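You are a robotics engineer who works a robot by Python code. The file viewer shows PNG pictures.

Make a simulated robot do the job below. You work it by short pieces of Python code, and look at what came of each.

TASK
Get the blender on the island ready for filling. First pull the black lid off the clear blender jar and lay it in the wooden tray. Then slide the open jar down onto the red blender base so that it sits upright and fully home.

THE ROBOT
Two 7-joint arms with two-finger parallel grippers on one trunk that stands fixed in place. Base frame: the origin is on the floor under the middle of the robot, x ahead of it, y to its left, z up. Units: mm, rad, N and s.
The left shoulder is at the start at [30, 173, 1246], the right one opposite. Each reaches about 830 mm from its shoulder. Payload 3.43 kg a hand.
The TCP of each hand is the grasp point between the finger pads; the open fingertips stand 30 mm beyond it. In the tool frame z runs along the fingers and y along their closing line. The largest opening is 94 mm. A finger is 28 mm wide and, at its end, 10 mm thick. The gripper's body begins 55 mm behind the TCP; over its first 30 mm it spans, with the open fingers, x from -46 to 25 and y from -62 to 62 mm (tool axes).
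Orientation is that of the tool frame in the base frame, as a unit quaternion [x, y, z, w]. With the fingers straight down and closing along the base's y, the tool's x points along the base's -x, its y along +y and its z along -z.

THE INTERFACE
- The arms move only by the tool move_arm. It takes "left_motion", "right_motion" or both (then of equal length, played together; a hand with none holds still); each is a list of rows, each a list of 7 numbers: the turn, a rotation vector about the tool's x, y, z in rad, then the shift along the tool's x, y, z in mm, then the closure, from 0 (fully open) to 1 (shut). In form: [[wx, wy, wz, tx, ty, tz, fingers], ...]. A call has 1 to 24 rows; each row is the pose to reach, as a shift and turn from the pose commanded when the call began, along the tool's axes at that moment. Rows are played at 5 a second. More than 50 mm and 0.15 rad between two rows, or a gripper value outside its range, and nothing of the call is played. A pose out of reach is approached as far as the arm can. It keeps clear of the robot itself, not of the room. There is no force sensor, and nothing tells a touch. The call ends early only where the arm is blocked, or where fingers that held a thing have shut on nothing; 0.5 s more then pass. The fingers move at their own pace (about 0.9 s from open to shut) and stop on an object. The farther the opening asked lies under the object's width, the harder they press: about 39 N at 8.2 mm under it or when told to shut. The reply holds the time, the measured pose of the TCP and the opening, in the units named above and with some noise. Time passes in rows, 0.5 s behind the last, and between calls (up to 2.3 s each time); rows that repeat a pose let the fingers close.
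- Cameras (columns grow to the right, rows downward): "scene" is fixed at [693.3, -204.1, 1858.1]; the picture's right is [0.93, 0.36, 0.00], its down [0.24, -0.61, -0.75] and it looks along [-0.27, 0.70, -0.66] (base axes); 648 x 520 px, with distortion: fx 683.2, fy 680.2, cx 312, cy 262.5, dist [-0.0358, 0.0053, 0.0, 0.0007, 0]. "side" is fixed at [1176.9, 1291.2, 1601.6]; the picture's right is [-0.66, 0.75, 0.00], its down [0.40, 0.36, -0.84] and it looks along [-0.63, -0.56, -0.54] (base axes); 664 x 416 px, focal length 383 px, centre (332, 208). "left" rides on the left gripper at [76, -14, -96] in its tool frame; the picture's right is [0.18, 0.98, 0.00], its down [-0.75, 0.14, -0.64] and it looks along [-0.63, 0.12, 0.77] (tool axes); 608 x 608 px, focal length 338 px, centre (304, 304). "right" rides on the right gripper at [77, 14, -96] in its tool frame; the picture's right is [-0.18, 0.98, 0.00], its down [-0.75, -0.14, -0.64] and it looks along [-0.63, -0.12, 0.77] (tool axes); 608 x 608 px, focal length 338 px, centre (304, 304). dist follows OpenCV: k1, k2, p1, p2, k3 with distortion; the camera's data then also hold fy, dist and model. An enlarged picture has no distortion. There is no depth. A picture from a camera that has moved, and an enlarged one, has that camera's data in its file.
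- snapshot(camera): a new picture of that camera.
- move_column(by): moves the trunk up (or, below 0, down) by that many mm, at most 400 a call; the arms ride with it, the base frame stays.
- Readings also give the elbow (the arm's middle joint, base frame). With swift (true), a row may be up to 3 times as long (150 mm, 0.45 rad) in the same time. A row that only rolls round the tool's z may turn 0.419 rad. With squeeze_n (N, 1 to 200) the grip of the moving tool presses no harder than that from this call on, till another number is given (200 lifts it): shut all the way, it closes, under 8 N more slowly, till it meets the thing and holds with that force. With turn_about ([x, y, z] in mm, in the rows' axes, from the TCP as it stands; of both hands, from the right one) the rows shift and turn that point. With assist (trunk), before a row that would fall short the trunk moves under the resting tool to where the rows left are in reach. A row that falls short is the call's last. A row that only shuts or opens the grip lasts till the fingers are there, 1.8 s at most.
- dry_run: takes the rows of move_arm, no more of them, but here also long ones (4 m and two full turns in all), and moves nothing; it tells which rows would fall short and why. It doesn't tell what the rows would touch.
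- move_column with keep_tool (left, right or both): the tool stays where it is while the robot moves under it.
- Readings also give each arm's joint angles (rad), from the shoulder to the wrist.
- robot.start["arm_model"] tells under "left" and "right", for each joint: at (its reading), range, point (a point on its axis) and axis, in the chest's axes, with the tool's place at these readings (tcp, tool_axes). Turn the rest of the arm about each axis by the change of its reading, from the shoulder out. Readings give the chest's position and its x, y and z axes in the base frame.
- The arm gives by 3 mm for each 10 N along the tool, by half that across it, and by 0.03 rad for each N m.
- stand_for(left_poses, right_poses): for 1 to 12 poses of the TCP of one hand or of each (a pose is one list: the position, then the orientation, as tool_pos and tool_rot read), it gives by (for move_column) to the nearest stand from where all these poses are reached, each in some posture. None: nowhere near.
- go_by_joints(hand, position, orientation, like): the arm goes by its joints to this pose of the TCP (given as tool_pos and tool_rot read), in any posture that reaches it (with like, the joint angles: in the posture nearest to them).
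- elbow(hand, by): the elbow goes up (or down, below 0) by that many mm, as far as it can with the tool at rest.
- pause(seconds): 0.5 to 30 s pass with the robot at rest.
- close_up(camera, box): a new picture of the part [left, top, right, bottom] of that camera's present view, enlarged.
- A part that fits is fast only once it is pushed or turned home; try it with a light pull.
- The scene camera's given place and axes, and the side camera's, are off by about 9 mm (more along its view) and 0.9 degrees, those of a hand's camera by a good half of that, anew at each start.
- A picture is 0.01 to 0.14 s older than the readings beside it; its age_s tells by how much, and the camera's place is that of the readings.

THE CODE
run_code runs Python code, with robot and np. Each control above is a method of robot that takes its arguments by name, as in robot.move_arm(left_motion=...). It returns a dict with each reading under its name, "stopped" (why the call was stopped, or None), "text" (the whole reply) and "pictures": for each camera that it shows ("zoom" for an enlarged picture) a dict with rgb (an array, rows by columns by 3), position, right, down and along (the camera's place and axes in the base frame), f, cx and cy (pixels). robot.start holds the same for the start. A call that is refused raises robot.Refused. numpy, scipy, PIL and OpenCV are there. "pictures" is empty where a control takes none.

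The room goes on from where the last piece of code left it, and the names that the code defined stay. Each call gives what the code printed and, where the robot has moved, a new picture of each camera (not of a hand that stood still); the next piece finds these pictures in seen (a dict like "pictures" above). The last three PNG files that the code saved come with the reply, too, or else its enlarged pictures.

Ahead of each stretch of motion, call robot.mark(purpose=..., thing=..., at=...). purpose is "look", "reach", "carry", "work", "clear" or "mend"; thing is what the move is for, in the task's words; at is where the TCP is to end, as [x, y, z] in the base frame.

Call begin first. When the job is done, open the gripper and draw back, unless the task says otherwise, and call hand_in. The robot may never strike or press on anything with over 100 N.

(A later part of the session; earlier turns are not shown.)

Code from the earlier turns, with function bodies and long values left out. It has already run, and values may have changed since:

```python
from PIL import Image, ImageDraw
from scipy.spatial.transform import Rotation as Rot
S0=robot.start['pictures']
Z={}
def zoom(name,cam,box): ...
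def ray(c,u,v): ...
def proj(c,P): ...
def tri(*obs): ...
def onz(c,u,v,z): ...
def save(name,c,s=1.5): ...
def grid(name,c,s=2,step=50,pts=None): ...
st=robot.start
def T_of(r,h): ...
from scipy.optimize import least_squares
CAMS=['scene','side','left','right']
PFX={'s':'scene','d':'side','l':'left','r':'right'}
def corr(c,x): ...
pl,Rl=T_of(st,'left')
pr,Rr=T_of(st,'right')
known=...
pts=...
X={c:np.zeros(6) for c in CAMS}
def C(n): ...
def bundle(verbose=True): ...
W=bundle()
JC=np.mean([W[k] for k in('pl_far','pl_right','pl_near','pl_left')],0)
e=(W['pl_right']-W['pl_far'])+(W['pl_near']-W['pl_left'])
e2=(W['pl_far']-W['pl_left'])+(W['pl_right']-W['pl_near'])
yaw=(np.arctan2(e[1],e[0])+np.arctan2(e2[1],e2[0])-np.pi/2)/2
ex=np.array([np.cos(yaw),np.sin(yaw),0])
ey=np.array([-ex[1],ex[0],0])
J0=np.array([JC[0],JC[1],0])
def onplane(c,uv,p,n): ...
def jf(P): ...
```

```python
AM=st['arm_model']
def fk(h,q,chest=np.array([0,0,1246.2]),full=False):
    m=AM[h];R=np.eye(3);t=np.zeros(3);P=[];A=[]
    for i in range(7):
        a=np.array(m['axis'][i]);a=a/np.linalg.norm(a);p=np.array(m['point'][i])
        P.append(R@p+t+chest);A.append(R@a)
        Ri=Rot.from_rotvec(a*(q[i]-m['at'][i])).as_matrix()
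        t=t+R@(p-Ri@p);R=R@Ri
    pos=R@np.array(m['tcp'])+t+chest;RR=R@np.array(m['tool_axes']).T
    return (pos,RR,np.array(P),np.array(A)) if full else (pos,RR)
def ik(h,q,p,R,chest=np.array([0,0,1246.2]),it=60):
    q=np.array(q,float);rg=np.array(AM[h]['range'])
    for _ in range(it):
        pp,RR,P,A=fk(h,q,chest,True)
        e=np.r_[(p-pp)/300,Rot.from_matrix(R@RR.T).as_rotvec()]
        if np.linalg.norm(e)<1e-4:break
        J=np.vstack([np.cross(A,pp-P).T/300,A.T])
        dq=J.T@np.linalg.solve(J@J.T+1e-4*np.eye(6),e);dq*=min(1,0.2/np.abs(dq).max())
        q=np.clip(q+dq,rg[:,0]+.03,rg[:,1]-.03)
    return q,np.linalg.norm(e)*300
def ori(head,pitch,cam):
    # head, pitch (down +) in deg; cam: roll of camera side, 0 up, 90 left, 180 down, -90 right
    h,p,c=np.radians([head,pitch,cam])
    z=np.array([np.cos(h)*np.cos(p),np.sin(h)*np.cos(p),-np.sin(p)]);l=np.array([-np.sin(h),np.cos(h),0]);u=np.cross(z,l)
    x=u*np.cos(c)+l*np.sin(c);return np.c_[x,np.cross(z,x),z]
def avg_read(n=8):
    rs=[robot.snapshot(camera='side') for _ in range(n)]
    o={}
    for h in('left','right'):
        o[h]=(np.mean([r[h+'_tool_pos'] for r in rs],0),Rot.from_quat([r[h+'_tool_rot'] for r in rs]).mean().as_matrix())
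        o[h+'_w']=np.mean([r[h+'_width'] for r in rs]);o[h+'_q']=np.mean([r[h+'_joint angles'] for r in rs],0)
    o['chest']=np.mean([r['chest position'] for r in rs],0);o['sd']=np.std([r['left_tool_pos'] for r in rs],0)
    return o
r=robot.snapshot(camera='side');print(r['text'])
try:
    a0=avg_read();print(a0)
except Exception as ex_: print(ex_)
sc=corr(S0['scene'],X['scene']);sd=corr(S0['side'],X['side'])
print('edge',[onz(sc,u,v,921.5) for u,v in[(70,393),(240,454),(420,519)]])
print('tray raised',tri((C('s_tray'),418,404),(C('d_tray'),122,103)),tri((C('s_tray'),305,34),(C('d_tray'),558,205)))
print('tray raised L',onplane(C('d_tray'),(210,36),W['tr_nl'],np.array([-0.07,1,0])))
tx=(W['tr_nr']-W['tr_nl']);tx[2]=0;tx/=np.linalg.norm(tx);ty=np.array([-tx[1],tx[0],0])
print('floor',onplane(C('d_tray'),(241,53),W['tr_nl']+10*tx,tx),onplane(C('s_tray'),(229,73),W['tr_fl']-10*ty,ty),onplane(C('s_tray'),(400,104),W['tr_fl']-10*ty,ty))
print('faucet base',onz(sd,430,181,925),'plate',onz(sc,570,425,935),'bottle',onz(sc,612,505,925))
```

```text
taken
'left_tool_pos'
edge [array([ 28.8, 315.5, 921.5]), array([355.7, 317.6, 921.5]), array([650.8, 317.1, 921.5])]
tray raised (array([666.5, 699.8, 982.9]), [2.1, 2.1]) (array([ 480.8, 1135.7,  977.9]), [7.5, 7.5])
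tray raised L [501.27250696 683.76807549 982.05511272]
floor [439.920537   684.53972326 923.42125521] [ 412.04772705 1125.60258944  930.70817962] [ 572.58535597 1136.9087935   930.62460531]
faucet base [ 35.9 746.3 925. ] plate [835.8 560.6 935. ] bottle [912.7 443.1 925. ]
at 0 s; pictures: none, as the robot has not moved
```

```python
from scipy.spatial.transform import Slerp, RotationSpline
from scipy.interpolate import PchipInterpolator
CMD={'left':(np.array([269.,394.1,1296.4]),np.diag([-1.,1,-1])),'right':(np.array([356.6,68.4,1376.8]),np.diag([-1.,1,-1]))}
GR={'left':0.,'right':0.}
def hv(deg): return np.array([np.cos(np.radians(deg)),np.sin(np.radians(deg)),0])
def Rz(deg): return Rot.from_euler('z',deg,degrees=True).as_matrix()
def path(start,g0,keys):
    # keys: (row, pos, R, grip); smooth through them
    t=[0]+[k[0] for k in keys];P=[start[0]]+[np.array(k[1],float) for k in keys];Rs=[start[1]]+[k[2] for k in keys];G=[g0]+[k[3] for k in keys]
    n=np.arange(1,t[-1]+1)
    tt=[-1]+t+[t[-1]+1]
    pp=PchipInterpolator(tt,[P[0]]+P+[P[-1]])(n)
    rr=Slerp(t,Rot.from_matrix(Rs))(n).as_matrix();gg=np.interp(n,t,G)
    return [(pp[i],rr[i],gg[i]) for i in range(len(n))]
def rows(h,poses):
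    p0,R0=CMD[h]
    return [[float(v) for v in np.r_[Rot.from_matrix(R0.T@R).as_rotvec(),R0.T@(p-p0),g]] for p,R,g in poses]
def steps(h,poses,start=None):
    pr=[start or CMD[h]]+[(p,R) for p,R,g in poses]
    return round(max(np.linalg.norm(a[0]-b[0]) for a,b in zip(pr,pr[1:])),1),round(max(Rot.from_matrix(a[1].T@b[1]).magnitude() for a,b in zip(pr,pr[1:])),3)
LAST=dict(st)
def go(left=None,right=None,**kw):
    global LAST
    a={}
    if left: a['left_motion']=rows('left',left)
    if right: a['right_motion']=rows('right',right)
    r=robot.move_arm(**a,**kw);LAST=r
    for h,ps in(('left',left),('right',right)):
        if ps: CMD[h]=(np.array(ps[-1][0]),np.array(ps[-1][1]));GR[h]=ps[-1][2]
    print('stopped:',r['stopped']);rep(r);return r
def rep(r):
    for h in('left','right'):
        p,R=T_of(r,h);print(h,p,'dp',(p-CMD[h][0]).round(1),'drot(deg,base)',np.degrees(Rot.from_matrix(R@CMD[h][1].T).as_rotvec()).round(2),'w',r[h+'_width'],'elbow',r[h+'_elbow'],'q',r[h+'_joint angles'])
    print('chest',r['chest position'],'t',r['time_s'])
def sim(h,q,poses,every=4,chest=np.array([0,0,1246.2])):
    out=[]
    for i,(p,R,g) in enumerate(poses):
        q,e=ik(h,q,p,R,chest);_,_,P,_=fk(h,q,chest,True);out.append((q,P,p,R))
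        if every and(i%every==every-1 or i==len(poses)-1 or e>1): print(h[0],i+1,'tcp',p.round(0),'q',q.round(2),'err',round(e,1),'elb',P[3].round(0),'wr',P[5].round(0))
    return q,out
YAW0=np.degrees(yaw)
bar=J0+104.5*ex+[0,0,1076]
HL=YAW0+90+8
for cam in(0,180):
    print('cam',cam)
    RL=ori(HL,0,cam);gL=bar-8*hv(HL)
    P1=path(CMD['left'],0,[(9,[470,290,1250],Slerp([0,1],Rot.from_matrix([CMD['left'][1],RL]))(.5).as_matrix(),0.3),(18,gL-120*hv(HL),RL,.55),(24,gL,RL,.55)])
    print(steps('left',P1))
    q,_=sim('left',AM['left']['at'],P1)
    P2=[(J0+Rz(-a)@(gL-J0),Rz(-a)@RL,1) for a in np.linspace(0,90,13)[1:]]
    q,_=sim('left',q,P2)
    RT=ori(24.5,0,90);gT=J0+[0,0,1158.6]-124*hv(24.5)
    P3=path(P2[-1][:2],.5,[(4,P2[-1][0]-80*P2[-1][1][:,2],P2[-1][1],.5),(16,gT-40*hv(24.5),RT,.6),(20,gT,RT,.6)])
    q,_=sim('left',q,P3)
    P4=path(P3[-1][:2],1,[(4,gT+[0,0,60],RT,1),(12,[490,680,1150],ori(65,15,90),1),(16,[520,750,1020],ori(70,20,90),1)])
    q,_=sim('left',q,P4)
for cam in(0,180):
    print('right cam',cam)
    RR=ori(69.5,15,cam);gR=J0+92*hv(-110.5)+[0,0,1022]
    Q1=path(CMD['right'],0,[(18,gR-300*RR[:,2],RR,.4),(24,gR,RR,.4)])
    q,_=sim('right',AM['right']['at'],Q1)
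    Q2=path(Q1[-1][:2],1,[(6,gR+[-30,20,190],RR,1),(16,[272,527,1210],ori(91,15,cam),1),(20,[272,527,1174],ori(91,15,cam),1)])
    q,_=sim('right',q,Q2)
```

```text
.  126. 1289.]
l 16 tcp [ 620.  281. 1095.] q [ 0.08  1.26  0.26  1.25 -2.09  1.71  2.23] err 0.0 elb [ 347.  212. 1304.] wr [ 555.   89. 1126.]
l 20 tcp [ 655.  311. 1076.] q [ 0.06  1.55  0.18  0.68 -2.16  1.66  2.15] err 0.0 elb [ 353.  175. 1214.] wr [ 611.  111. 1076.]
l 24 tcp [ 668.  398. 1076.] q [ 0.17  1.58  0.15  0.5  -2.19  1.47  2.08] err 0.0 elb [ 348.  207. 1193.] wr [ 624.  198. 1076.]
l 4 tcp [ 633.  356. 1076.] q [ 0.21  1.14  0.04  1.53 -2.57  1.46  2.62] err 0.0 elb [ 332.  268. 1319.] wr [ 495.  204. 1076.]
l 7 tcp [ 596.  339. 1076.] q [ 0.09  1.03 -0.3   1.89 -2.83  1.42  2.97] err 41.6 elb [ 322.  254. 1363.] wr [ 409.  252. 1076.]
l 8 tcp [ 582.  337. 1076.] q [ 0.09  0.99 -0.37  1.99 -2.83  1.46  2.97] err 110.0 elb [ 316.  261. 1372.] wr [ 379.  271. 1079.]
l 9 tcp [ 568.  336. 1076.] q [ 0.09  0.96 -0.45  2.09 -2.83  1.5   2.97] err 181.1 elb [ 310.  266. 1382.] wr [ 346.  290. 1086.]
l 10 tcp [ 554.  338. 1076.] q [ 0.06  0.93 -0.57  2.2  -2.83  1.56  2.97] err 254.4 elb [ 304.  265. 1393.] wr [ 311.  308. 1096.]
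l 11 tcp [ 541.  341. 1076.] q [ 0.    0.91 -0.73  2.3  -2.83  1.63  2.97] err 328.8 elb [ 302.  256. 1403.] wr [ 277.  324. 1112.]
l 12 tcp [ 528.  346. 1076.] q [-0.1   0.94 -0.93  2.39 -2.83  1.72  2.97] err 401.9 elb [ 305.  235. 1407.] wr [ 246.  336. 1131.]
l 1 tcp [ 517.  348. 1076.] q [-0.12  0.96 -0.98  2.42 -2.83  1.76  2.97] err 407.5 elb [ 308.  228. 1405.] wr [ 237.  337. 1134.]
l 2 tcp [ 491.  354. 1076.] q [-0.15  1.02 -1.07  2.48 -2.83  1.86  2.97] err 420.2 elb [ 315.  215. 1395.] wr [ 217.  337. 1140.]
l 3 tcp [ 465.  360. 1076.] q [-0.17  1.1  -1.15  2.52 -2.83  1.96  2.97] err 432.3 elb [ 325.  202. 1378.] wr [ 199.  340. 1143.]
l 4 tcp [ 450.  363. 1076.] q [-0.16  1.11 -1.19  2.54 -2.83  1.98  2.97] err 443.0 elb [ 327.  205. 1374.] wr [ 189.  344. 1146.]
l 5 tcp [ 445.  365. 1078.] q [-0.18  1.18 -1.22  2.54 -2.83  1.98  2.97] err 403.2 elb [ 333.  191. 1360.] wr [ 190.  342. 1145.]
l 6 tcp [ 441.  366. 1082.] q [-0.21  1.23 -1.24  2.52 -2.83  1.98  2.97] err 358.9 elb [ 338.  177. 1348.] wr [ 196.  343. 1142.]
l 7 tcp [ 438.  367. 1089.] q [-0.24  1.27 -1.26  2.51 -2.83  1.98  2.97] err 315.7 elb [ 341.  163. 1339.] wr [ 202.  341. 1142.]
l 8 tcp [ 435.  368. 1097.] q [-0.28  1.31 -1.28  2.51 -2.83  1.97  2.97] err 274.5 elb [ 342.  148. 1333.] wr [ 206.  338. 1144.]
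l 9 tcp [ 432.  368. 1107.] q [-0.32  1.34 -1.31  2.52 -2.83  1.94  2.97] err 237.5 elb [ 341.  133. 1330.] wr [ 209.  333. 1149.]
l 10 tcp [ 430.  369. 1117.] q [-0.36  1.37 -1.34  2.53 -2.83  1.9   2.97] err 201.4 elb [ 339.  117. 1326.] wr [ 212.  328. 1155.]
l 11 tcp [ 428.  369. 1128.] q [-0.41  1.41 -1.37  2.54 -2.83  1.86  2.97] err 165.8 elb [ 337.  100. 1321.] wr [ 217.  322. 1160.]
l 12 tcp [ 426.  370. 1137.] q [-0.45  1.46 -1.4   2.54 -2.83  1.81  2.97] err 130.3 elb [ 334.   81. 1313.] wr [ 223.  317. 1164.]
l 13 tcp [ 425.  371. 1146.] q [-0.5   1.52 -1.43  2.54 -2.83  1.74  2.97] err 95.4 elb [ 330.   62. 1300.] wr [ 228.  311. 1166.]
l 14 tcp [ 424.  371. 1152.] q [-0.54  1.59 -1.45  2.54 -2.83  1.68  2.97] err 60.5 elb [ 325.   43. 1282.] wr [ 233.  304. 1167.]
l 15 tcp [ 423.  373. 1157.] q [-0.58  1.69 -1.47  2.54 -2.83  1.59  2.97] err 25.2 elb [ 317.   23. 1257.] wr [ 236.  297. 1164.]
l 16 tcp [ 423.  374. 1159.] q [-0.6   1.74 -1.46  2.54 -2.81  1.52  2.89] err 2.5 elb [ 311.   11. 1242.] wr [ 238.  289. 1158.]
l 19 tcp [ 454.  388. 1159.] q [-0.58  1.78 -1.52  2.43 -2.83  1.42  2.93] err 2.8 elb [ 313.   16. 1231.] wr [ 267.  303. 1159.]
l 20 tcp [ 459.  391. 1159.] q [-0.57  1.81 -1.54  2.41 -2.83  1.4   2.96] err 2.9 elb [ 312.   15. 1221.] wr [ 273.  306. 1159.]
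l 1 tcp [ 459.  391. 1168.] q [-0.58  1.81 -1.57  2.42 -2.83  1.39  2.97] err 13.7 elb [ 312.   14. 1224.] wr [ 273.  306. 1168.]
l 2 tcp [ 459.  391. 1189.] q [-0.6   1.77 -1.63  2.44 -2.83  1.4   2.97] err 39.2 elb [ 312.   13. 1240.] wr [ 272.  305. 1188.]
l 3 tcp [ 459.  391. 1209.] q [-0.62  1.73 -1.68  2.46 -2.83  1.4   2.97] err 65.2 elb [ 311.   11. 1256.] wr [ 270.  304. 1209.]
l 4 tcp [ 459.  391. 1219.] q [-0.63  1.71 -1.71  2.47 -2.83  1.4   2.97] err 77.1 elb [ 310.   11. 1264.] wr [ 269.  304. 1218.]
l 5 tcp [ 460.  401. 1217.] q [-0.67  1.57 -1.65  2.45 -2.83  1.28  2.86] err 86.9 elb [ 305.   12. 1308.] wr [ 277.  298. 1223.]
l 6 tcp [ 462.  427. 1213.] q [-0.63  1.11 -1.44  2.39 -2.83  1.2   2.36] err 76.4 elb [ 286.   86. 1425.] wr [ 290.  310. 1225.]
l 7 tcp [ 465.  466. 1207.] q [-0.42  0.73 -1.15  2.29 -2.83  1.13  1.9 ] err 55.5 elb [ 249.  195. 1485.] wr [ 306.  335. 1226.]
l 8 tcp [ 469.  513. 1199.] q [-0.16  0.59 -0.9   2.17 -2.83  1.05  1.69] err 37.9 elb [ 231.  257. 1487.] wr [ 324.  369. 1225.]
l 9 tcp [ 474.  562. 1189.] q [ 0.03  0.59 -0.75  2.01 -2.83  0.95  1.59] err 18.2 elb [ 230.  289. 1473.] wr [ 343.  408. 1222.]
l 12 tcp [ 490.  680. 1150.] q [ 0.2   0.87 -0.82  1.51 -2.51  0.56  1.48] err 0.0 elb [ 281.  311. 1399.] wr [ 406.  501. 1203.]
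l 16 tcp [ 520.  750. 1020.] q [ 0.49  1.35 -0.91  0.78 -1.71  0.29  0.97] err 0.0 elb [ 298.  355. 1231.] wr [ 454.  569. 1090.]
right cam 0
r 4 tcp [ 361.   69. 1351.] q [-1.08  0.46 -0.61  1.51  0.28  1.4   0.82] err 0.0 elb [ 127. -137. 1553.] wr [ 389.    8. 1545.]
r 8 tcp [ 375.   71. 1289.] q [-0.93  0.43 -0.6   1.79  0.63  1.11  0.82] err 0.0 elb [ 143. -159. 1550.] wr [ 404.  -50. 1451.]
r 12 tcp [ 396.   75. 1208.] q [-0.67  0.53 -0.49  2.03  1.18  0.91  0.53] err 0.0 elb [ 189. -163. 1528.] wr [ 400.  -92. 1328.]
r 16 tcp [ 423.   81. 1131.] q [-0.43  0.77 -0.34  2.14  1.81  1.    0.17] err 0.0 elb [ 261. -158. 1474.] wr [ 381. -106. 1204.]
r 20 tcp [ 472.  157. 1067.] q [-0.41  1.1  -0.2   1.9   2.18  1.03  0.13] err 0.0 elb [ 310. -105. 1395.] wr [ 403.  -29. 1120.]
r 24 tcp [ 540.  356. 1022.] q [-0.58  1.62 -0.08  0.94  2.12  0.61  0.51] err 0.0 elb [ 300.    6. 1258.] wr [ 471.  170. 1075.]
r 4 tcp [ 525.  366. 1163.] q [-0.67  1.28 -0.05  1.18  2.08  0.5   0.61] err 0.0 elb [ 280.   -8. 1369.] wr [ 456.  181. 1216.]
r 8 tcp [ 475.  398. 1212.] q [-0.75  1.19 -0.    1.24  2.01  0.44  0.68] err 0.0 elb [ 258.   -3. 1402.] wr [ 420.  208. 1265.]
r 12 tcp [ 348.  479. 1211.] q [-0.95  1.22  0.04  1.27  2.19  0.42  0.55] err 0.0 elb [ 211.   43. 1406.] wr [ 322.  283. 1264.]
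r 16 tcp [ 272.  527. 1210.] q [-1.01  1.31  0.15  1.15  1.98  0.37  0.69] err 0.0 elb [ 195.   68. 1386.] wr [ 276.  329. 1263.]
r 20 tcp [ 272.  527. 1174.] q [-1.01  1.37  0.13  1.15  2.09  0.42  0.58] err 0.0 elb [ 197.   77. 1368.] wr [ 276.  329. 1227.]
right cam 180
r 4 tcp [ 361.   69. 1351.] q [-1.25  0.31 -0.56  1.71 -0.1   1.09  0.49] err 0.0 elb [  88. -167. 1565.] wr [ 315.   28. 1547.]
r 8 tcp [ 375.   71. 1289.] q [-1.15  0.22 -0.51  2.08 -0.08  0.48  0.19] err 0.0 elb [  87. -201. 1564.] wr [ 297.  -16. 1457.]
r 12 tcp [ 396.   75. 1208.] q [ 0.04  0.39  0.57  2.33  0.23 -0.14 -0.63] err 0.0 elb [ 181. -259. 1520.] wr [ 306.  -58. 1336.]
r 16 tcp [ 423.   81. 1131.] q [ 0.5   0.93  0.82  2.28 -0.38 -0.36 -0.83] err 0.0 elb [ 282. -335. 1372.] wr [ 342.  -90. 1209.]
r 20 tcp [ 472.  157. 1067.] q [ 0.44  1.38  0.83  1.9  -0.68 -0.26 -0.92] err 0.0 elb [ 332. -293. 1243.] wr [ 403.  -29. 1120.]
r 24 tcp [ 540.  356. 1022.] q [-0.07  1.91  1.13  0.94 -0.82  0.05 -0.96] err 0.0 elb [ 326.  -81. 1150.] wr [ 471.  171. 1075.]
r 4 tcp [ 525.  366. 1163.] q [-0.25  1.44  0.77  1.18 -0.51 -0.08 -0.66] err 0.0 elb [ 337.  -82. 1297.] wr [ 455.  181. 1216.]
r 8 tcp [ 475.  398. 1212.] q [-0.36  1.33  0.73  1.24 -0.44 -0.07 -0.61] err 0.0 elb [ 320.  -64. 1341.] wr [ 420.  208. 1265.]
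r 12 tcp [ 348.  479. 1211.] q [-0.61  1.35  0.66  1.27 -0.35 -0.15 -0.57] err 0.0 elb [2.800e+02 1.000e+00 1.357e+03] wr [ 322.  283. 1265.]
r 16 tcp [ 272.  527. 1210.] q [-0.71  1.46  0.76  1.15 -0.41 -0.05 -0.6 ] err 0.0 elb [ 259.   38. 1335.] wr [ 275.  329. 1263.]
r 20 tcp [ 272.  527. 1174.] q [-0.68  1.54  0.78  1.15 -0.46 -0.09 -0.64] err 0.0 elb [ 265.   41. 1310.] wr [ 275.  329. 1227.]
at 0 s; pictures: none, as the robot has not moved
```

```python
np.set_printoptions(suppress=True,linewidth=200)
RL=ori(HL,0,180);gL=bar-8*hv(HL)
preL=gL-110*hv(HL)
qpre,e=ik('left',[0.1,1.5,0.2,0.7,1.0,-1.6,-1.0],preL,RL);print(qpre.round(2),e)
q0=np.array(AM['left']['at'])
for s in np.linspace(0,1,11):
    p,R,P,A=fk('left',q0+s*(qpre-q0),full=True);print(round(s,1),p.round(0),'z',R[:,2].round(2),'elb',P[3].round(0),'wr',P[5].round(0))
P1=path(CMD['left'],0,[(10,[480,320,1200],ori(17,30,180),0.3),(20,preL,RL,.55)])
print(steps('left',P1));q,_=sim('left',q0,P1,2)
```

```text
[ 0.04  1.52  0.19  0.78  1.   -1.72 -0.95] 0.0003507903186025645
0.0 [ 269.  394. 1297.] z [ 0.  0. -1.] elb [   1.  270. 1554.] wr [ 269.  394. 1502.]
0.1 [ 386.  388. 1287.] z [ 0.29 -0.03 -0.96] elb [  52.  293. 1547.] wr [ 327.  395. 1484.]
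0.2 [ 495.  374. 1287.] z [ 0.55 -0.06 -0.84] elb [ 104.  308. 1532.] wr [ 384.  387. 1458.]
0.3 [ 591.  359. 1291.] z [ 0.75 -0.05 -0.66] elb [ 155.  315. 1510.] wr [ 438.  370. 1426.]
0.4 [ 668.  348. 1292.] z [ 0.88  0.01 -0.47] elb [ 204.  313. 1481.] wr [ 487.  346. 1388.]
0.5 [ 724.  342. 1285.] z [ 0.95  0.14 -0.29] elb [ 249.  304. 1447.] wr [ 530.  314. 1345.]
0.6 [ 757.  340. 1265.] z [ 0.94  0.32 -0.15] elb [ 287.  287. 1409.] wr [ 565.  276. 1297.]
0.7 [ 765.  339. 1231.] z [ 0.85  0.52 -0.07] elb [ 318.  264. 1366.] wr [ 590.  232. 1245.]
0.8 [ 747.  333. 1183.] z [ 0.69  0.72 -0.03] elb [ 340.  236. 1320.] wr [ 605.  186. 1190.]
0.9 [ 706.  318. 1129.] z [ 0.48  0.88 -0.02] elb [ 352.  205. 1273.] wr [ 608.  138. 1134.]
1.0 [ 645.  290. 1076.] z [ 0.22  0.98 -0.  ] elb [ 354.  172. 1226.] wr [ 600.   90. 1076.]
(np.float64(32.5), 0.117)
l 2 tcp [ 285.  388. 1290.] q [ 0.47 -0.29 -0.01  2.04 -0.28  1.04 -0.36] err 0.0 elb [ -23.  258. 1555.] wr [ 243.  380. 1490.]
l 4 tcp [ 326.  372. 1273.] q [ 0.46 -0.3   0.02  2.17 -0.28  0.72 -0.24] err 0.0 elb [ -23.  257. 1555.] wr [ 244.  355. 1460.]
l 6 tcp [ 379.  352. 1250.] q [ 0.55 -0.21  0.17  2.28 -0.43  0.34  0.04] err 0.0 elb [   5.  263. 1557.] wr [ 262.  324. 1415.]
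l 8 tcp [ 434.  333. 1224.] q [ 1.88 -0.42  1.37  2.35 -1.05 -0.27  0.94] err 0.0 elb [ 101.  173. 1563.] wr [ 287.  294. 1361.]
l 10 tcp [ 480.  320. 1200.] q [ 2.19 -0.81  1.61  2.37 -0.55 -0.7   0.83] err 0.0 elb [ 194.   89. 1513.] wr [ 310.  268. 1303.]
l 12 tcp [ 521.  311. 1173.] q [ 2.21 -1.16  1.72  2.25 -0.12 -0.6   0.9 ] err 0.0 elb [ 236.   12. 1438.] wr [ 359.  218. 1257.]
l 14 tcp [ 565.  303. 1141.] q [ 2.22 -1.44  1.79  2.01  0.47 -0.35  0.69] err 17.7 elb [ 252.  -34. 1360.] wr [ 421.  162. 1210.]
l 15 tcp [ 585.  300. 1124.] q [ 2.22 -1.44  1.88  1.86  1.17 -0.36  0.06] err 57.0 elb [ 251.  -36. 1357.] wr [ 452.  120. 1198.]
l 16 tcp [ 604.  297. 1109.] q [ 2.22 -1.44  1.96  1.71  1.65 -0.47 -0.37] err 103.0 elb [ 251.  -38. 1355.] wr [ 478.   75. 1195.]
l 17 tcp [ 621.  294. 1096.] q [ 2.22 -1.44  2.01  1.56  1.91 -0.62 -0.59] err 150.9 elb [ 250.  -39. 1354.] wr [ 498.   31. 1201.]
l 18 tcp [ 633.  292. 1085.] q [ 2.22 -1.44  2.05  1.42  2.06 -0.78 -0.7 ] err 196.3 elb [ 250.  -40. 1353.] wr [ 513.   -8. 1212.]
l 19 tcp [ 642.  291. 1078.] q [ 2.22 -1.44  2.07  1.3   2.16 -0.93 -0.77] err 236.0 elb [ 250.  -40. 1352.] wr [ 522.  -41. 1228.]
l 20 tcp [ 645.  290. 1076.] q [ 2.22 -1.44  2.09  1.2   2.23 -1.07 -0.81] err 267.3 elb [ 249.  -41. 1352.] wr [ 528.  -66. 1244.]
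at 0 s; pictures: none, as the robot has not moved
```

```python
def ikpos(h,q,p):
    q=np.array(q,float)
    for _ in range(50):
        pp,RR,P,A=fk(h,q,full=True);J=np.cross(A,pp-P).T[:,:4]
        q[:4]+=0.5*np.linalg.pinv(J)@(p-pp)
    return q
def box(lo,hi,n=5):
    g=np.stack(np.meshgrid(*[np.linspace(a,b,n) for a,b in zip(lo,hi)]),-1).reshape(-1,3);return g
def hand_pts(h,g):
    w=47*(1-g);s=-14 if h=='left' else 14
    return {'f+':np.vstack([box([-14,w,5],[14,w+10,30]),box([-18,w,-55],[18,w+16,5])]),'f-':np.vstack([box([-14,-w-10,5],[14,-w,30]),box([-18,-w-16,-55],[18,-w,5])]),
     'body':np.vstack([box([-25,-62,-85],[25,62,-55],7),box([-46,-22,-110],[-25,22,-55]),box([-36,-48,-125],[36,48,-85]),box([-45,-45,-250],[45,45,-125],7)]),'cam':box([54,s-22,-125],[100,s+22,-80])}
def jar_dist(P,c,yw):
    L=(P-c)@Rz(yw);z=P[:,2]-c[2]
    hw=np.interp(z,[921,954,955,1140,1157,1165],[41,41,48,64,71,71])
    dxy=np.linalg.norm(np.maximum(np.abs(L[:,:2])-(hw[:,None]-12),0),axis=1)-12
    d=np.where(z>1165,np.hypot(np.maximum(dxy,0),z-1165),dxy)
    for t in([73,-73,1159],[-73,73,1159]): d=np.minimum(d,np.linalg.norm(L-t,axis=1)-11)
    return d
HP=np.array([[62,0,1132],[95,0,1133],[106,0,1120],[102,0,1030],[94,0,1014],[52,0,1005]],float)
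HPd=np.vstack([np.linspace(a,b,12) for a,b in zip(HP,HP[1:])])
def handle_dist(P,c,yw):
    L=(P-c)@Rz(yw);return np.linalg.norm(L[:,None]-HPd[None],axis=2).min(1)-9.5
def clear(h,poses,c,yw):
    for i,(p,R,g) in enumerate(poses):
        o={k:(int(jar_dist(v@R.T+p,c,yw).min()),int(handle_dist(v@R.T+p,c,yw).min())) for k,v in hand_pts(h,g).items()}
        if min(min(v) for v in o.values())<50: print(i+1,p.round(0),o)
qm=ikpos('left',(q0+qpre)/2,np.array([545,255,1185]))
ss=np.linspace(0,1,21)[1:];ss=0.65*ss+0.35*(3*ss**2-2*ss**3)
qs=[q0*(1-s)*(1-2*s)+qm*4*s*(1-s)+qpre*s*(2*s-1) for s in ss]
P1=[(*fk('left',q),0.55*s) for q,s in zip(qs,ss)]
P1[-1]=(preL,RL,.55)
P1+= [(gL-d*hv(HL),RL,.55) for d in(90,70)]
print(steps('left',P1));print(np.array([p for p,_,_ in P1]).round(0)[1::2].tolist());ql,oL=sim('left',q0,P1,4);clear('left',P1+[(gL-30*hv(HL),RL,.55),(gL,RL,.55)],J0,YAW0)
RR=ori(69.5,15,0);gR=J0+92*hv(-110.5)+[0,0,1022]
waitR=np.array([420.,35,1110])
Q1=path(CMD['right'],0,[(10,[375,10,1260],Slerp([0,1],Rot.from_matrix([CMD['right'][1],RR]))(10/22).as_matrix(),.2),(22,waitR,RR,.4)])
print(steps('right',Q1));qr,oR=sim('right',AM['right']['at'],Q1,11)
def armline(o): 
    q,P,p,R=o;c=np.vstack([P[1:],p+30*R[:,2]]);return np.vstack([np.linspace(a,b,8) for a,b in zip(c,c[1:])])
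print([int(np.linalg.norm(armline(a)[:,None]-armline(b)[None],axis=2).min()) for a,b in zip(oL,oR)])
print(robot.dry_run(left_motion=rows('left',P1),right_motion=rows('right',Q1))['text'])
RT=ori(24.5,0,90)
seq=P1[1::2]+[(gL,RL,.55)]+[(J0+Rz(-a)@(gL-J0),Rz(-a)@RL,1) for a in(30,60,90)]
seq+=[(seq[-1][0]-80*seq[-1][1][:,2],seq[-1][1],.5),(gT-40*hv(24.5),RT,.6),(gT,RT,.6),(gT+[0,0,60],RT,1),(np.array([490,680,1150]),ori(65,15,90),1),(np.array([520,750,1020]),ori(70,20,90),1)]
print(robot.dry_run(left_motion=rows('left',seq),right_motion=rows('right',Q1[1::2]+[Q1[-1]]*(len(seq)-11)))['text'])
```

```text
(np.float64(38.1), 0.165)
[[306.0, 355.0, 1258.0], [350.0, 312.0, 1224.0], [404.0, 276.0, 1202.0], [470.0, 256.0, 1190.0], [545.0, 255.0, 1185.0], [618.0, 267.0, 1180.0], [672.0, 284.0, 1168.0], [694.0, 296.0, 1145.0], [681.0, 298.0, 1111.0], [645.0, 290.0, 1076.0], [653.0, 329.0, 1076.0]]
l 4 tcp [ 350.  312. 1224.] q [ 0.38 -0.1   0.02  2.14 -0.11  0.78 -0.48] err 0.0 elb [  32.  285. 1551.] wr [ 295.  343. 1419.]
l 8 tcp [ 470.  256. 1190.] q [ 0.32  0.14  0.1   2.19  0.17  0.13 -0.59] err 0.0 elb [ 108.  302. 1533.] wr [ 343.  289. 1347.]
l 12 tcp [ 618.  267. 1180.] q [ 0.02  0.55 -0.12  1.92  0.4  -0.53 -0.55] err 0.0 elb [ 228.  268. 1485.] wr [ 439.  232. 1275.]
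l 16 tcp [ 694.  296. 1145.] q [-0.13  1.06 -0.24  1.38  0.97 -1.05 -0.69] err 0.0 elb [ 327.  188. 1376.] wr [ 549.  155. 1177.]
l 20 tcp [ 645.  290. 1076.] q [-0.12  1.53 -0.21  0.78  1.39 -1.57 -0.88] err 0.0 elb [ 352.  138. 1238.] wr [ 600.   90. 1076.]
l 22 tcp [ 653.  329. 1076.] q [-0.05  1.53 -0.23  0.72  1.37 -1.5  -0.91] err 0.0 elb [ 354.  158. 1230.] wr [ 609.  129. 1076.]
11 [ 583.  260. 1183.] {'f+': (34, 113), 'f-': (108, 179), 'body': (70, 153), 'cam': (132, 213)}
12 [ 618.  267. 1180.] {'f+': (26, 95), 'f-': (100, 160), 'body': (59, 134), 'cam': (121, 191)}
13 [ 648.  276. 1176.] {'f+': (23, 81), 'f-': (98, 144), 'body': (46, 118), 'cam': (101, 175)}
14 [ 672.  284. 1168.] {'f+': (28, 70), 'f-': (100, 132), 'body': (32, 109), 'cam': (93, 166)}
15 [ 687.  291. 1158.] {'f+': (34, 63), 'f-': (104, 122), 'body': (28, 106), 'cam': (97, 161)}
16 [ 694.  296. 1145.] {'f+': (39, 57), 'f-': (106, 113), 'body': (33, 109), 'cam': (109, 160)}
17 [ 691.  299. 1129.] {'f+': (40, 53), 'f-': (104, 103), 'body': (43, 117), 'cam': (125, 164)}
18 [ 681.  298. 1111.] {'f+': (41, 54), 'f-': (98, 91), 'body': (60, 131), 'cam': (143, 170)}
20 [ 645.  290. 1076.] {'f+': (46, 80), 'f-': (84, 81), 'body': (102, 163), 'cam': (163, 189)}
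21 [ 649.  310. 1076.] {'f+': (30, 61), 'f-': (76, 61), 'body': (83, 143), 'cam': (145, 169)}
22 [ 653.  329. 1076.] {'f+': (20, 42), 'f-': (72, 43), 'body': (66, 123), 'cam': (126, 149)}
23 [ 662.  368. 1076.] {'f+': (12, 12), 'f-': (66, 13), 'body': (37, 83), 'cam': (92, 109)}
24 [ 668.  398. 1076.] {'f+': (8, 10), 'f-': (62, 11), 'body': (10, 53), 'cam': (69, 79)}
(np.float64(17.6), 0.1)
r 11 tcp [ 378.   10. 1247.] q [-0.79  0.39 -0.64  1.95  0.72  1.07  0.62] err 0.0 elb [ 150. -187. 1547.] wr [ 403. -124. 1400.]
r 22 tcp [ 420.   35. 1110.] q [-0.28  0.81 -0.34  2.25  1.94  1.17  0.08] err 0.0 elb [ 280. -184. 1452.] wr [ 351. -151. 1163.]
[317, 299, 283, 268, 257, 249, 244, 244, 245, 242, 231, 217, 204, 194, 184, 171, 158, 142, 124, 104, 113, 122]
every row is in reach
every row is in reach
at 0 s; pictures: scene, side
```

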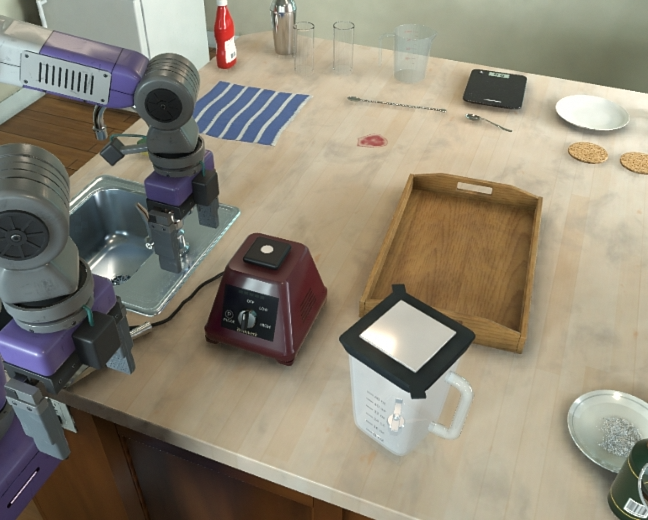

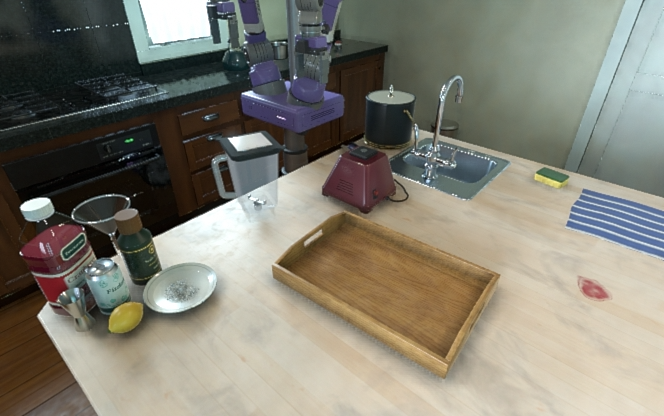

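```python
sf=np.linspace(0,1,201)
Rf=[fk('left',q0*(1-s)*(1-2*s)+qm*4*s*(1-s)+qpre*s*(2*s-1))[1] for s in sf]
arc=np.r_[0,np.cumsum([Rot.from_matrix(a.T@b).magnitude() for a,b in zip(Rf,Rf[1:])])];print(arc[-1])
wv=np.r_[.4,.8,np.ones(19),.8,.5,.2];u=np.cumsum(wv)/wv.sum()
Rs=Slerp(arc/arc[-1],Rot.from_matrix(Rf))(np.clip(u,0,1)).as_matrix();Rs[-1]=RL
pp=path(CMD['left'],0,[(9,[455,268,1205],RL,.2),(15,[590,238,1145],RL,.4),(20,[644,268,1090],RL,.55),(24,gL-70*hv(HL),RL,.55)])
P1=[(p,R,g) for (p,_,g),R in zip(pp,Rs)]
print(steps('left',P1));ql,oL=sim('left',q0,P1,4);clear('left',P1,J0,YAW0)
waitR=np.array([395.,-10,1110])
Q1=path(CMD['right'],0,[(12,[365,-10,1255],Slerp([0,1],Rot.from_matrix([CMD['right'][1],RR]))(.5).as_matrix(),.2),(24,waitR,RR,.4)])
print(steps('right',Q1));qr,oR=sim('right',AM['right']['at'],Q1,12)
print([int(np.linalg.norm(armline(a)[:,None]-armline(b)[None],axis=2).min()) for a,b in zip(oL,oR)])
print(robot.dry_run(left_motion=rows('left',P1),right_motion=rows('right',Q1))['text'])
seq=P1[1::2]+seq[11:]
print(robot.dry_run(left_motion=rows('left',seq),right_motion=rows('right',Q1[1::2]+[Q1[-1]]*(len(seq)-12)))['text'])
```

```text
2.560072320589955
(np.float64(35.9), 0.118)
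l 4 tcp [ 325.  349. 1268.] q [ 0.39 -0.21 -0.07  2.06 -0.04  0.94 -0.64] err 0.0 elb [   0.  275. 1553.] wr [ 265.  382. 1461.]
l 8 tcp [ 432.  278. 1216.] q [ 0.11 -0.03 -0.19  2.32  0.73  0.12 -1.18] err 0.0 elb [  54.  293. 1547.] wr [ 291.  304. 1363.]
l 12 tcp [ 528.  248. 1175.] q [-0.95  0.95 -1.32  2.29  2.83  0.73 -2.35] err 0.0 elb [ 214.   51. 1484.] wr [ 349.  210. 1268.]
l 16 tcp [ 604.  240. 1133.] q [-0.98  1.94 -1.62  1.89  2.83  0.28 -1.2 ] err 0.0 elb [ 227.  -83. 1217.] wr [ 442.  123. 1179.]
l 20 tcp [ 644.  268. 1090.] q [-0.7   1.94 -1.56  1.27  2.83 -0.58 -1.12] err 0.0 elb [ 282.  -24. 1193.] wr [ 545.   89. 1103.]
l 24 tcp [ 653.  329. 1076.] q [-0.34  1.89 -1.59  0.72  2.83 -1.07 -1.17] err 0.0 elb [ 331.   76. 1175.] wr [ 609.  129. 1076.]
22 [ 651.  303. 1080.] {'f+': (36, 64), 'f-': (83, 70), 'body': (84, 148), 'cam': (149, 175)}
23 [ 653.  321. 1077.] {'f+': (24, 49), 'f-': (75, 51), 'body': (71, 131), 'cam': (133, 157)}
24 [ 653.  329. 1076.] {'f+': (20, 42), 'f-': (72, 43), 'body': (66, 123), 'cam': (126, 149)}
(np.float64(16.5), 0.092)
r 12 tcp [ 365.  -10. 1255.] q [-0.81  0.32 -0.68  2.    0.67  1.08  0.63] err 0.0 elb [ 134. -204. 1552.] wr [ 390. -144. 1408.]
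r 24 tcp [ 395.  -10. 1110.] q [-0.24  0.77 -0.44  2.34  1.83  1.25  0.04] err 0.0 elb [ 274. -205. 1458.] wr [ 326. -196. 1163.]
[333, 325, 314, 300, 288, 278, 271, 264, 258, 248, 230, 188, 114, 62, 39, 23, 17, 13, 13, 25, 37, 50, 64, 72]
every row is in reach
every row is in reach
at 0 s; pictures: scene, side
```

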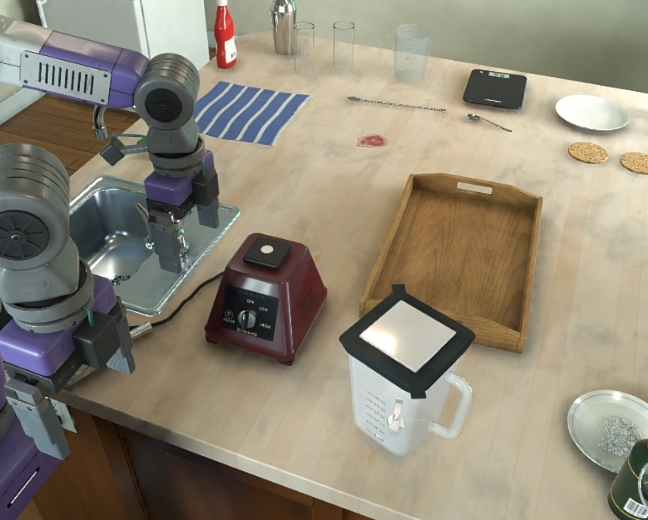

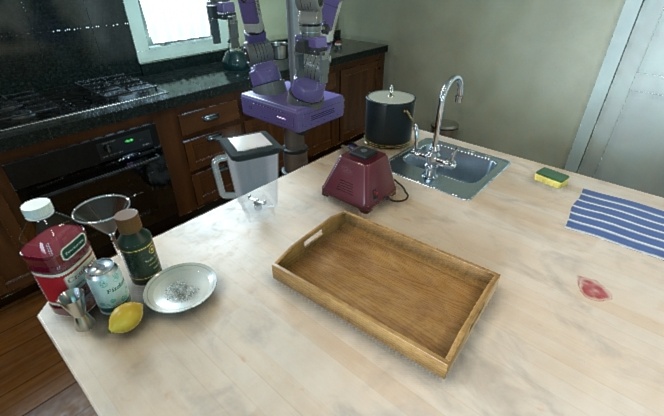

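```python
def jfit(h,qa,qb,Pd,wp=1/60.,Rd=None,wr=None):
    n=len(Pd);s=np.linspace(0,1,n+1)[1:-1,None]
    def res(x):
        Q=np.vstack([qa,qa,x.reshape(-1,7),qb,qb])
        r=[np.diff(Q,2,axis=0).ravel()*25,np.diff(Q,1,axis=0).ravel()*10]
        for i,q in enumerate(Q[2:-2]):
            p,R=fk(h,q);r.append((p-Pd[i])*(wp[i] if np.ndim(wp) else wp))
            if Rd is not None: r.append(Rot.from_matrix(R@Rd[i].T).as_rotvec()*wr[i])
        return np.concatenate(r)
    x=least_squares(res,(qa+s*(qb-qa)).ravel(),max_nfev=8).x
    return np.vstack([x.reshape(-1,7),qb])
qe,e=ik('left',qpre,gL-70*hv(HL),RL)
QJ=jfit('left',q0,qe,[p for p,_,_ in pp],wp=np.interp(range(24),[0,10,23],[1/60,1/40,1/10]),Rd=[RL]*24,wr=np.interp(range(24),[0,19,23],[0,0,5]))
P1=[(*fk('left',q),g) for q,(_,_,g) in zip(QJ,pp)];P1[-1]=(gL-70*hv(HL),RL,.55)
print(steps('left',P1));ql,oL=sim('left',q0,P1,3);clear('left',P1,J0,YAW0)
print([int(np.linalg.norm(armline(a)[:,None]-armline(b)[None],axis=2).min()) for a,b in zip(oL,oR)])
print(robot.dry_run(left_motion=rows('left',P1),right_motion=rows('right',Q1))['text'])
seq=P1[1::2]+seq[12:]
print(robot.dry_run(left_motion=rows('left',seq),right_motion=rows('right',Q1[1::2]+[Q1[-1]]*(len(seq)-12)))['text'])
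```

```text
(np.float64(33.8), 0.147)
l 3 tcp [ 313.  365. 1272.] q [ 0.43 -0.17 -0.01  1.99 -0.19  1.07 -0.44] err 0.0 elb [  11.  276. 1553.] wr [ 280.  382. 1474.]
l 6 tcp [ 387.  312. 1237.] q [ 0.37 -0.07 -0.    2.09  0.03  0.69 -0.51] err 0.0 elb [  42.  289. 1549.] wr [ 307.  351. 1421.]
l 9 tcp [ 464.  268. 1203.] q [ 0.32  0.11  0.06  2.16  0.28  0.23 -0.59] err 0.0 elb [  96.  301. 1537.] wr [ 340.  306. 1362.]
l 12 tcp [ 535.  247. 1173.] q [ 0.08  0.34 -0.06  2.13  0.4  -0.25 -0.5 ] err 0.0 elb [ 169.  287. 1516.] wr [ 380.  248. 1307.]
l 15 tcp [ 595.  239. 1143.] q [-0.16  0.63 -0.2   1.98  0.73 -0.66 -0.56] err 0.0 elb [ 247.  230. 1481.] wr [ 431.  177. 1250.]
l 18 tcp [ 634.  252. 1107.] q [-0.26  0.99 -0.28  1.64  1.13 -1.   -0.68] err 0.0 elb [ 310.  163. 1409.] wr [ 497.  117. 1179.]
l 21 tcp [ 653.  285. 1083.] q [-0.21  1.33 -0.32  1.13  1.42 -1.3  -0.82] err 0.0 elb [ 346.  136. 1308.] wr [ 570.  100. 1111.]
l 24 tcp [ 653.  329. 1076.] q [-0.1   1.54 -0.36  0.72  1.49 -1.46 -0.9 ] err 0.0 elb [ 353.  148. 1231.] wr [ 609.  129. 1076.]
22 [ 654.  304. 1079.] {'f+': (39, 60), 'f-': (88, 71), 'body': (80, 143), 'cam': (148, 175)}
23 [ 654.  321. 1077.] {'f+': (26, 48), 'f-': (77, 52), 'body': (70, 130), 'cam': (134, 158)}
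24 [ 653.  329. 1076.] {'f+': (20, 42), 'f-': (72, 43), 'body': (66, 123), 'cam': (126, 149)}
[330, 321, 311, 300, 290, 281, 276, 273, 271, 269, 261, 247, 226, 203, 182, 166, 156, 153, 153, 155, 158, 161, 162, 160]
every row is in reach
every row is in reach
at 0 s; pictures: scene, side
```

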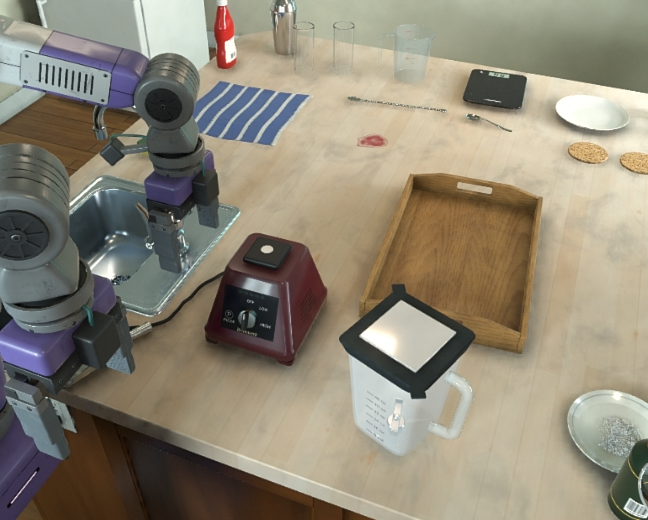

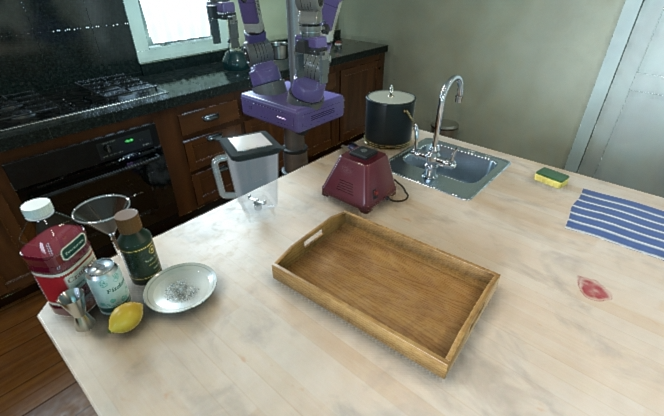

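```python
robot.mark(purpose='reach',thing='clear blender jar (handle)',at=[float(v) for v in gL])
r=go(P1,Q1)
```

```text
stopped: None
left [ 652.9  329.6 1077.1] dp [-0.4  0.2  1.1] drot(deg,base) [-0.06 -0.05  0.03] w 42.3 elbow [355.1, 158.5, 1230.0] q [-0.056, 1.527, -0.237, 0.723, 1.375, -1.501, -0.911]
right [ 395.1   -9.2 1110.5] dp [0.1 0.8 0.5] drot(deg,base) [-0.12 -0.27 -0.27] w 58.2 elbow [272.6, -207.1, 1459.0] q [-0.225, 0.763, -0.428, 2.34, 1.833, 1.237, 0.033]
chest [0.9, 0.3, 1246.9] t 5.3
at 5 s; pictures: scene, right, left, side
```

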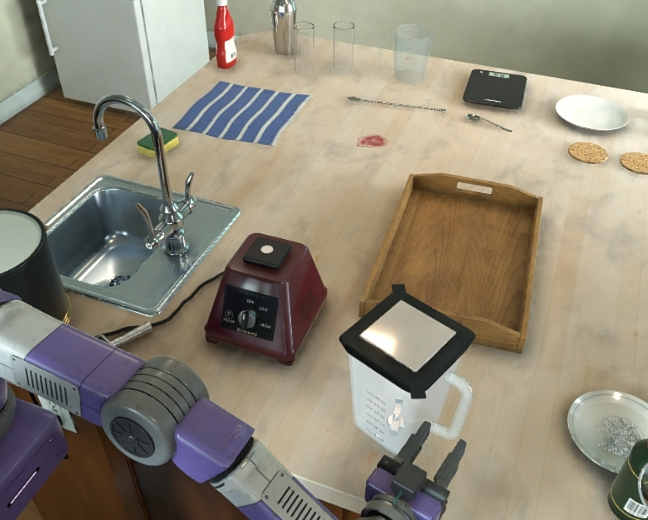

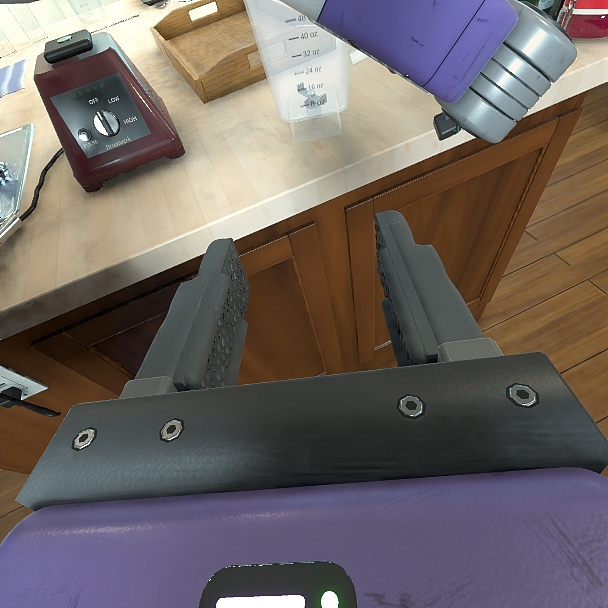

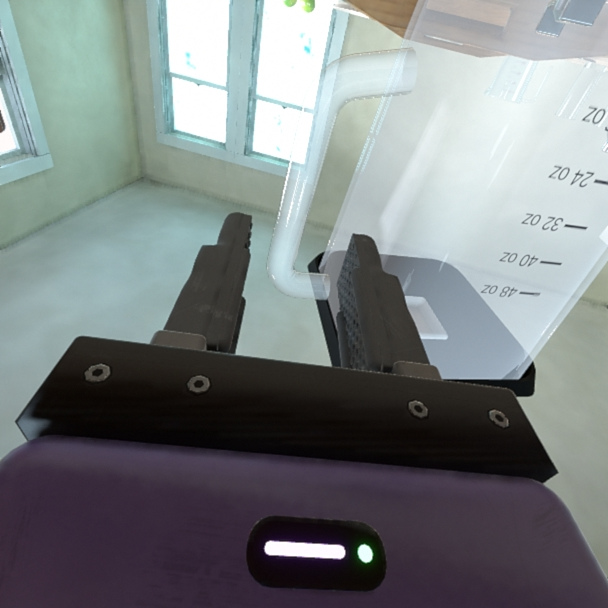

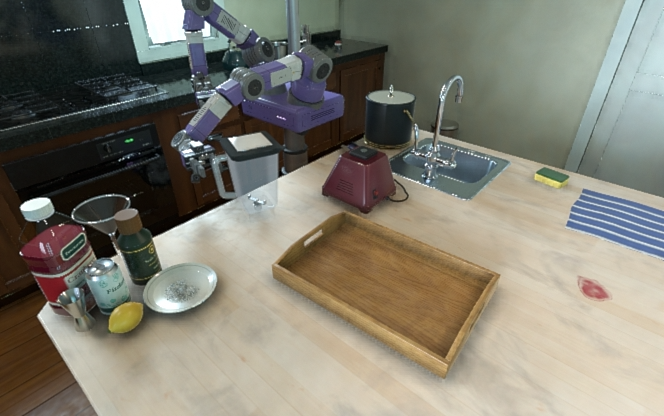

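```python
Z['l_1']=seen['left'];Z['r_1']=seen['right']
pl1,Rl1=T_of(LAST,'left')
tp=np.array([pl1+Rl1@[x,y,30] for x in(-14,14) for y in(-21.15,21.15)])
hpw=HP@Rz(YAW0).T+J0
zoom('s_1','scene',[385,400,495,490]);zoom('l_2','left',[290,140,608,420]);zoom('r_2','right',[235,0,385,150])
grid('a',C('s_1'),1,pts=np.vstack([tp,hpw]))
grid('b',C('l_2'),1,pts=np.vstack([tp,hpw,W['m48a'],W['m48b'],W['tabN']]))
grid('c',C('r_2'),1,pts=np.vstack([W['m48a'],W['m48b'],W['m8a'],W['m8b'],W['blade']]))
print(proj(C('s_1'),tp).round(1),proj(C('l_1'),np.vstack([tp,hpw,bar])).round(1))
```

```text
[[450.6 222. ]
 [287.5 136.5]
 [433.5 291. ]
 [273.9 205.8]] [[251.8 274. ]
 [336.9 287. ]
 [257.5 221.4]
 [352.4 237.6]
 [345.1 290.9]
 [299.1 289.1]
 [286.1 272.4]
 [322.4 122.7]
 [346.7  87.9]
 [435.7  83.3]
 [300.4 210. ]]
at 5 s; pictures: a.png, b.png, c.png
```

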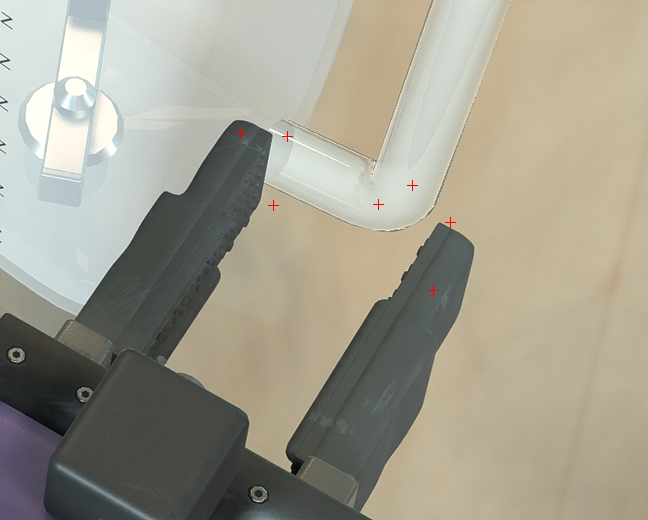

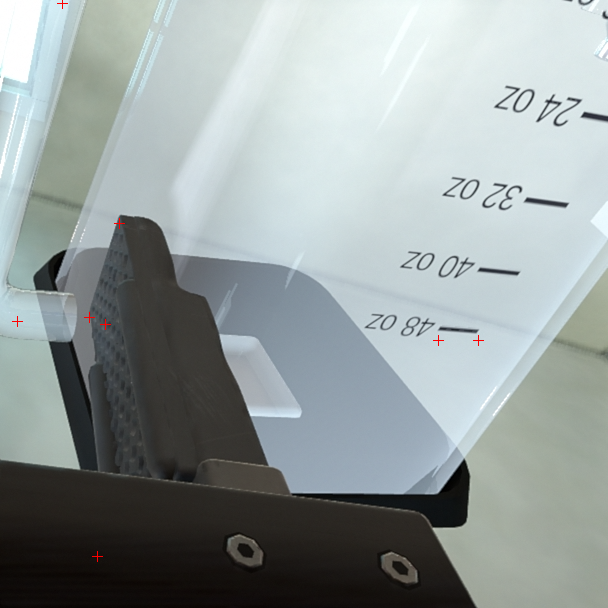

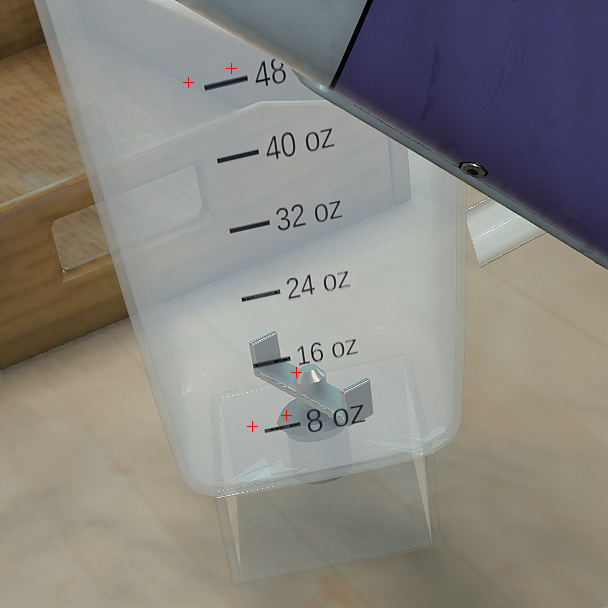

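```python
def avgcam(cam,n=10):
    cs=[robot.snapshot(camera=cam)['pictures'][cam] for _ in range(n)]
    ps=np.array([c['position'] for c in cs]);Rs=Rot.from_matrix([np.c_[c['right'],c['down'],c['along']] for c in cs])
    m=Rs.mean();print(cam,'sd',ps.std(0).round(2),np.degrees((Rs*m.inv()).as_rotvec().std(0)).round(2))
    o=dict(cs[0]);o['position']=ps.mean(0);o['right'],o['down'],o['along']=m.as_matrix().T
    o['rgb']=np.mean([c['rgb'] for c in cs],0).astype(np.uint8)
    return o
cl=avgcam('left');cr=avgcam('right')
for h,c in(('left',cl),('right',cr)):
    p,R=CMD[h];print(R.T@(c['position']-p),(R.T@np.c_[c['right'],c['down'],c['along']]).round(4).tolist())
    c=seen[h];p,R=T_of(LAST,h);print(R.T@(c['position']-p),(R.T@np.c_[c['right'],c['down'],c['along']]).round(4).tolist())
zoom('d_1','side',[170,125,250,185]);zoom('r_3','right',[20,20,200,200])
save('a',Z['d_1'],1);save('b',Z['r_3'],1)
im=np.vstack([cl['rgb'][190:450],cr['rgb'][190:460]]);Image.fromarray(im).resize((1216,1060),Image.LANCZOS).save('c.png')
```

```text
left sd [0. 0. 0.] [0. 0. 0.]
right sd [0. 0. 0.] [0. 0. 0.]
[ 77.2        -16.12601656 -96.81026622] [[0.1844, -0.7538, -0.6307], [0.9829, 0.1424, 0.1171], [0.0016, -0.6415, 0.7672]]
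[ 78.40401336 -16.42271812 -96.85181991] [[0.1833, -0.7534, -0.6315], [0.9831, 0.142, 0.116], [0.0023, -0.642, 0.7666]]
[ 75.32623604  12.63906262 -95.97610255] [[-0.1807, -0.7537, -0.6319], [0.9835, -0.1413, -0.1127], [-0.0044, -0.6419, 0.7668]]
[ 74.55629819  13.67771478 -96.55225797] [[-0.1846, -0.7533, -0.6312], [0.9828, -0.1404, -0.1196], [0.0015, -0.6425, 0.7663]]
at 5 s; pictures: a.png, b.png, c.png
```

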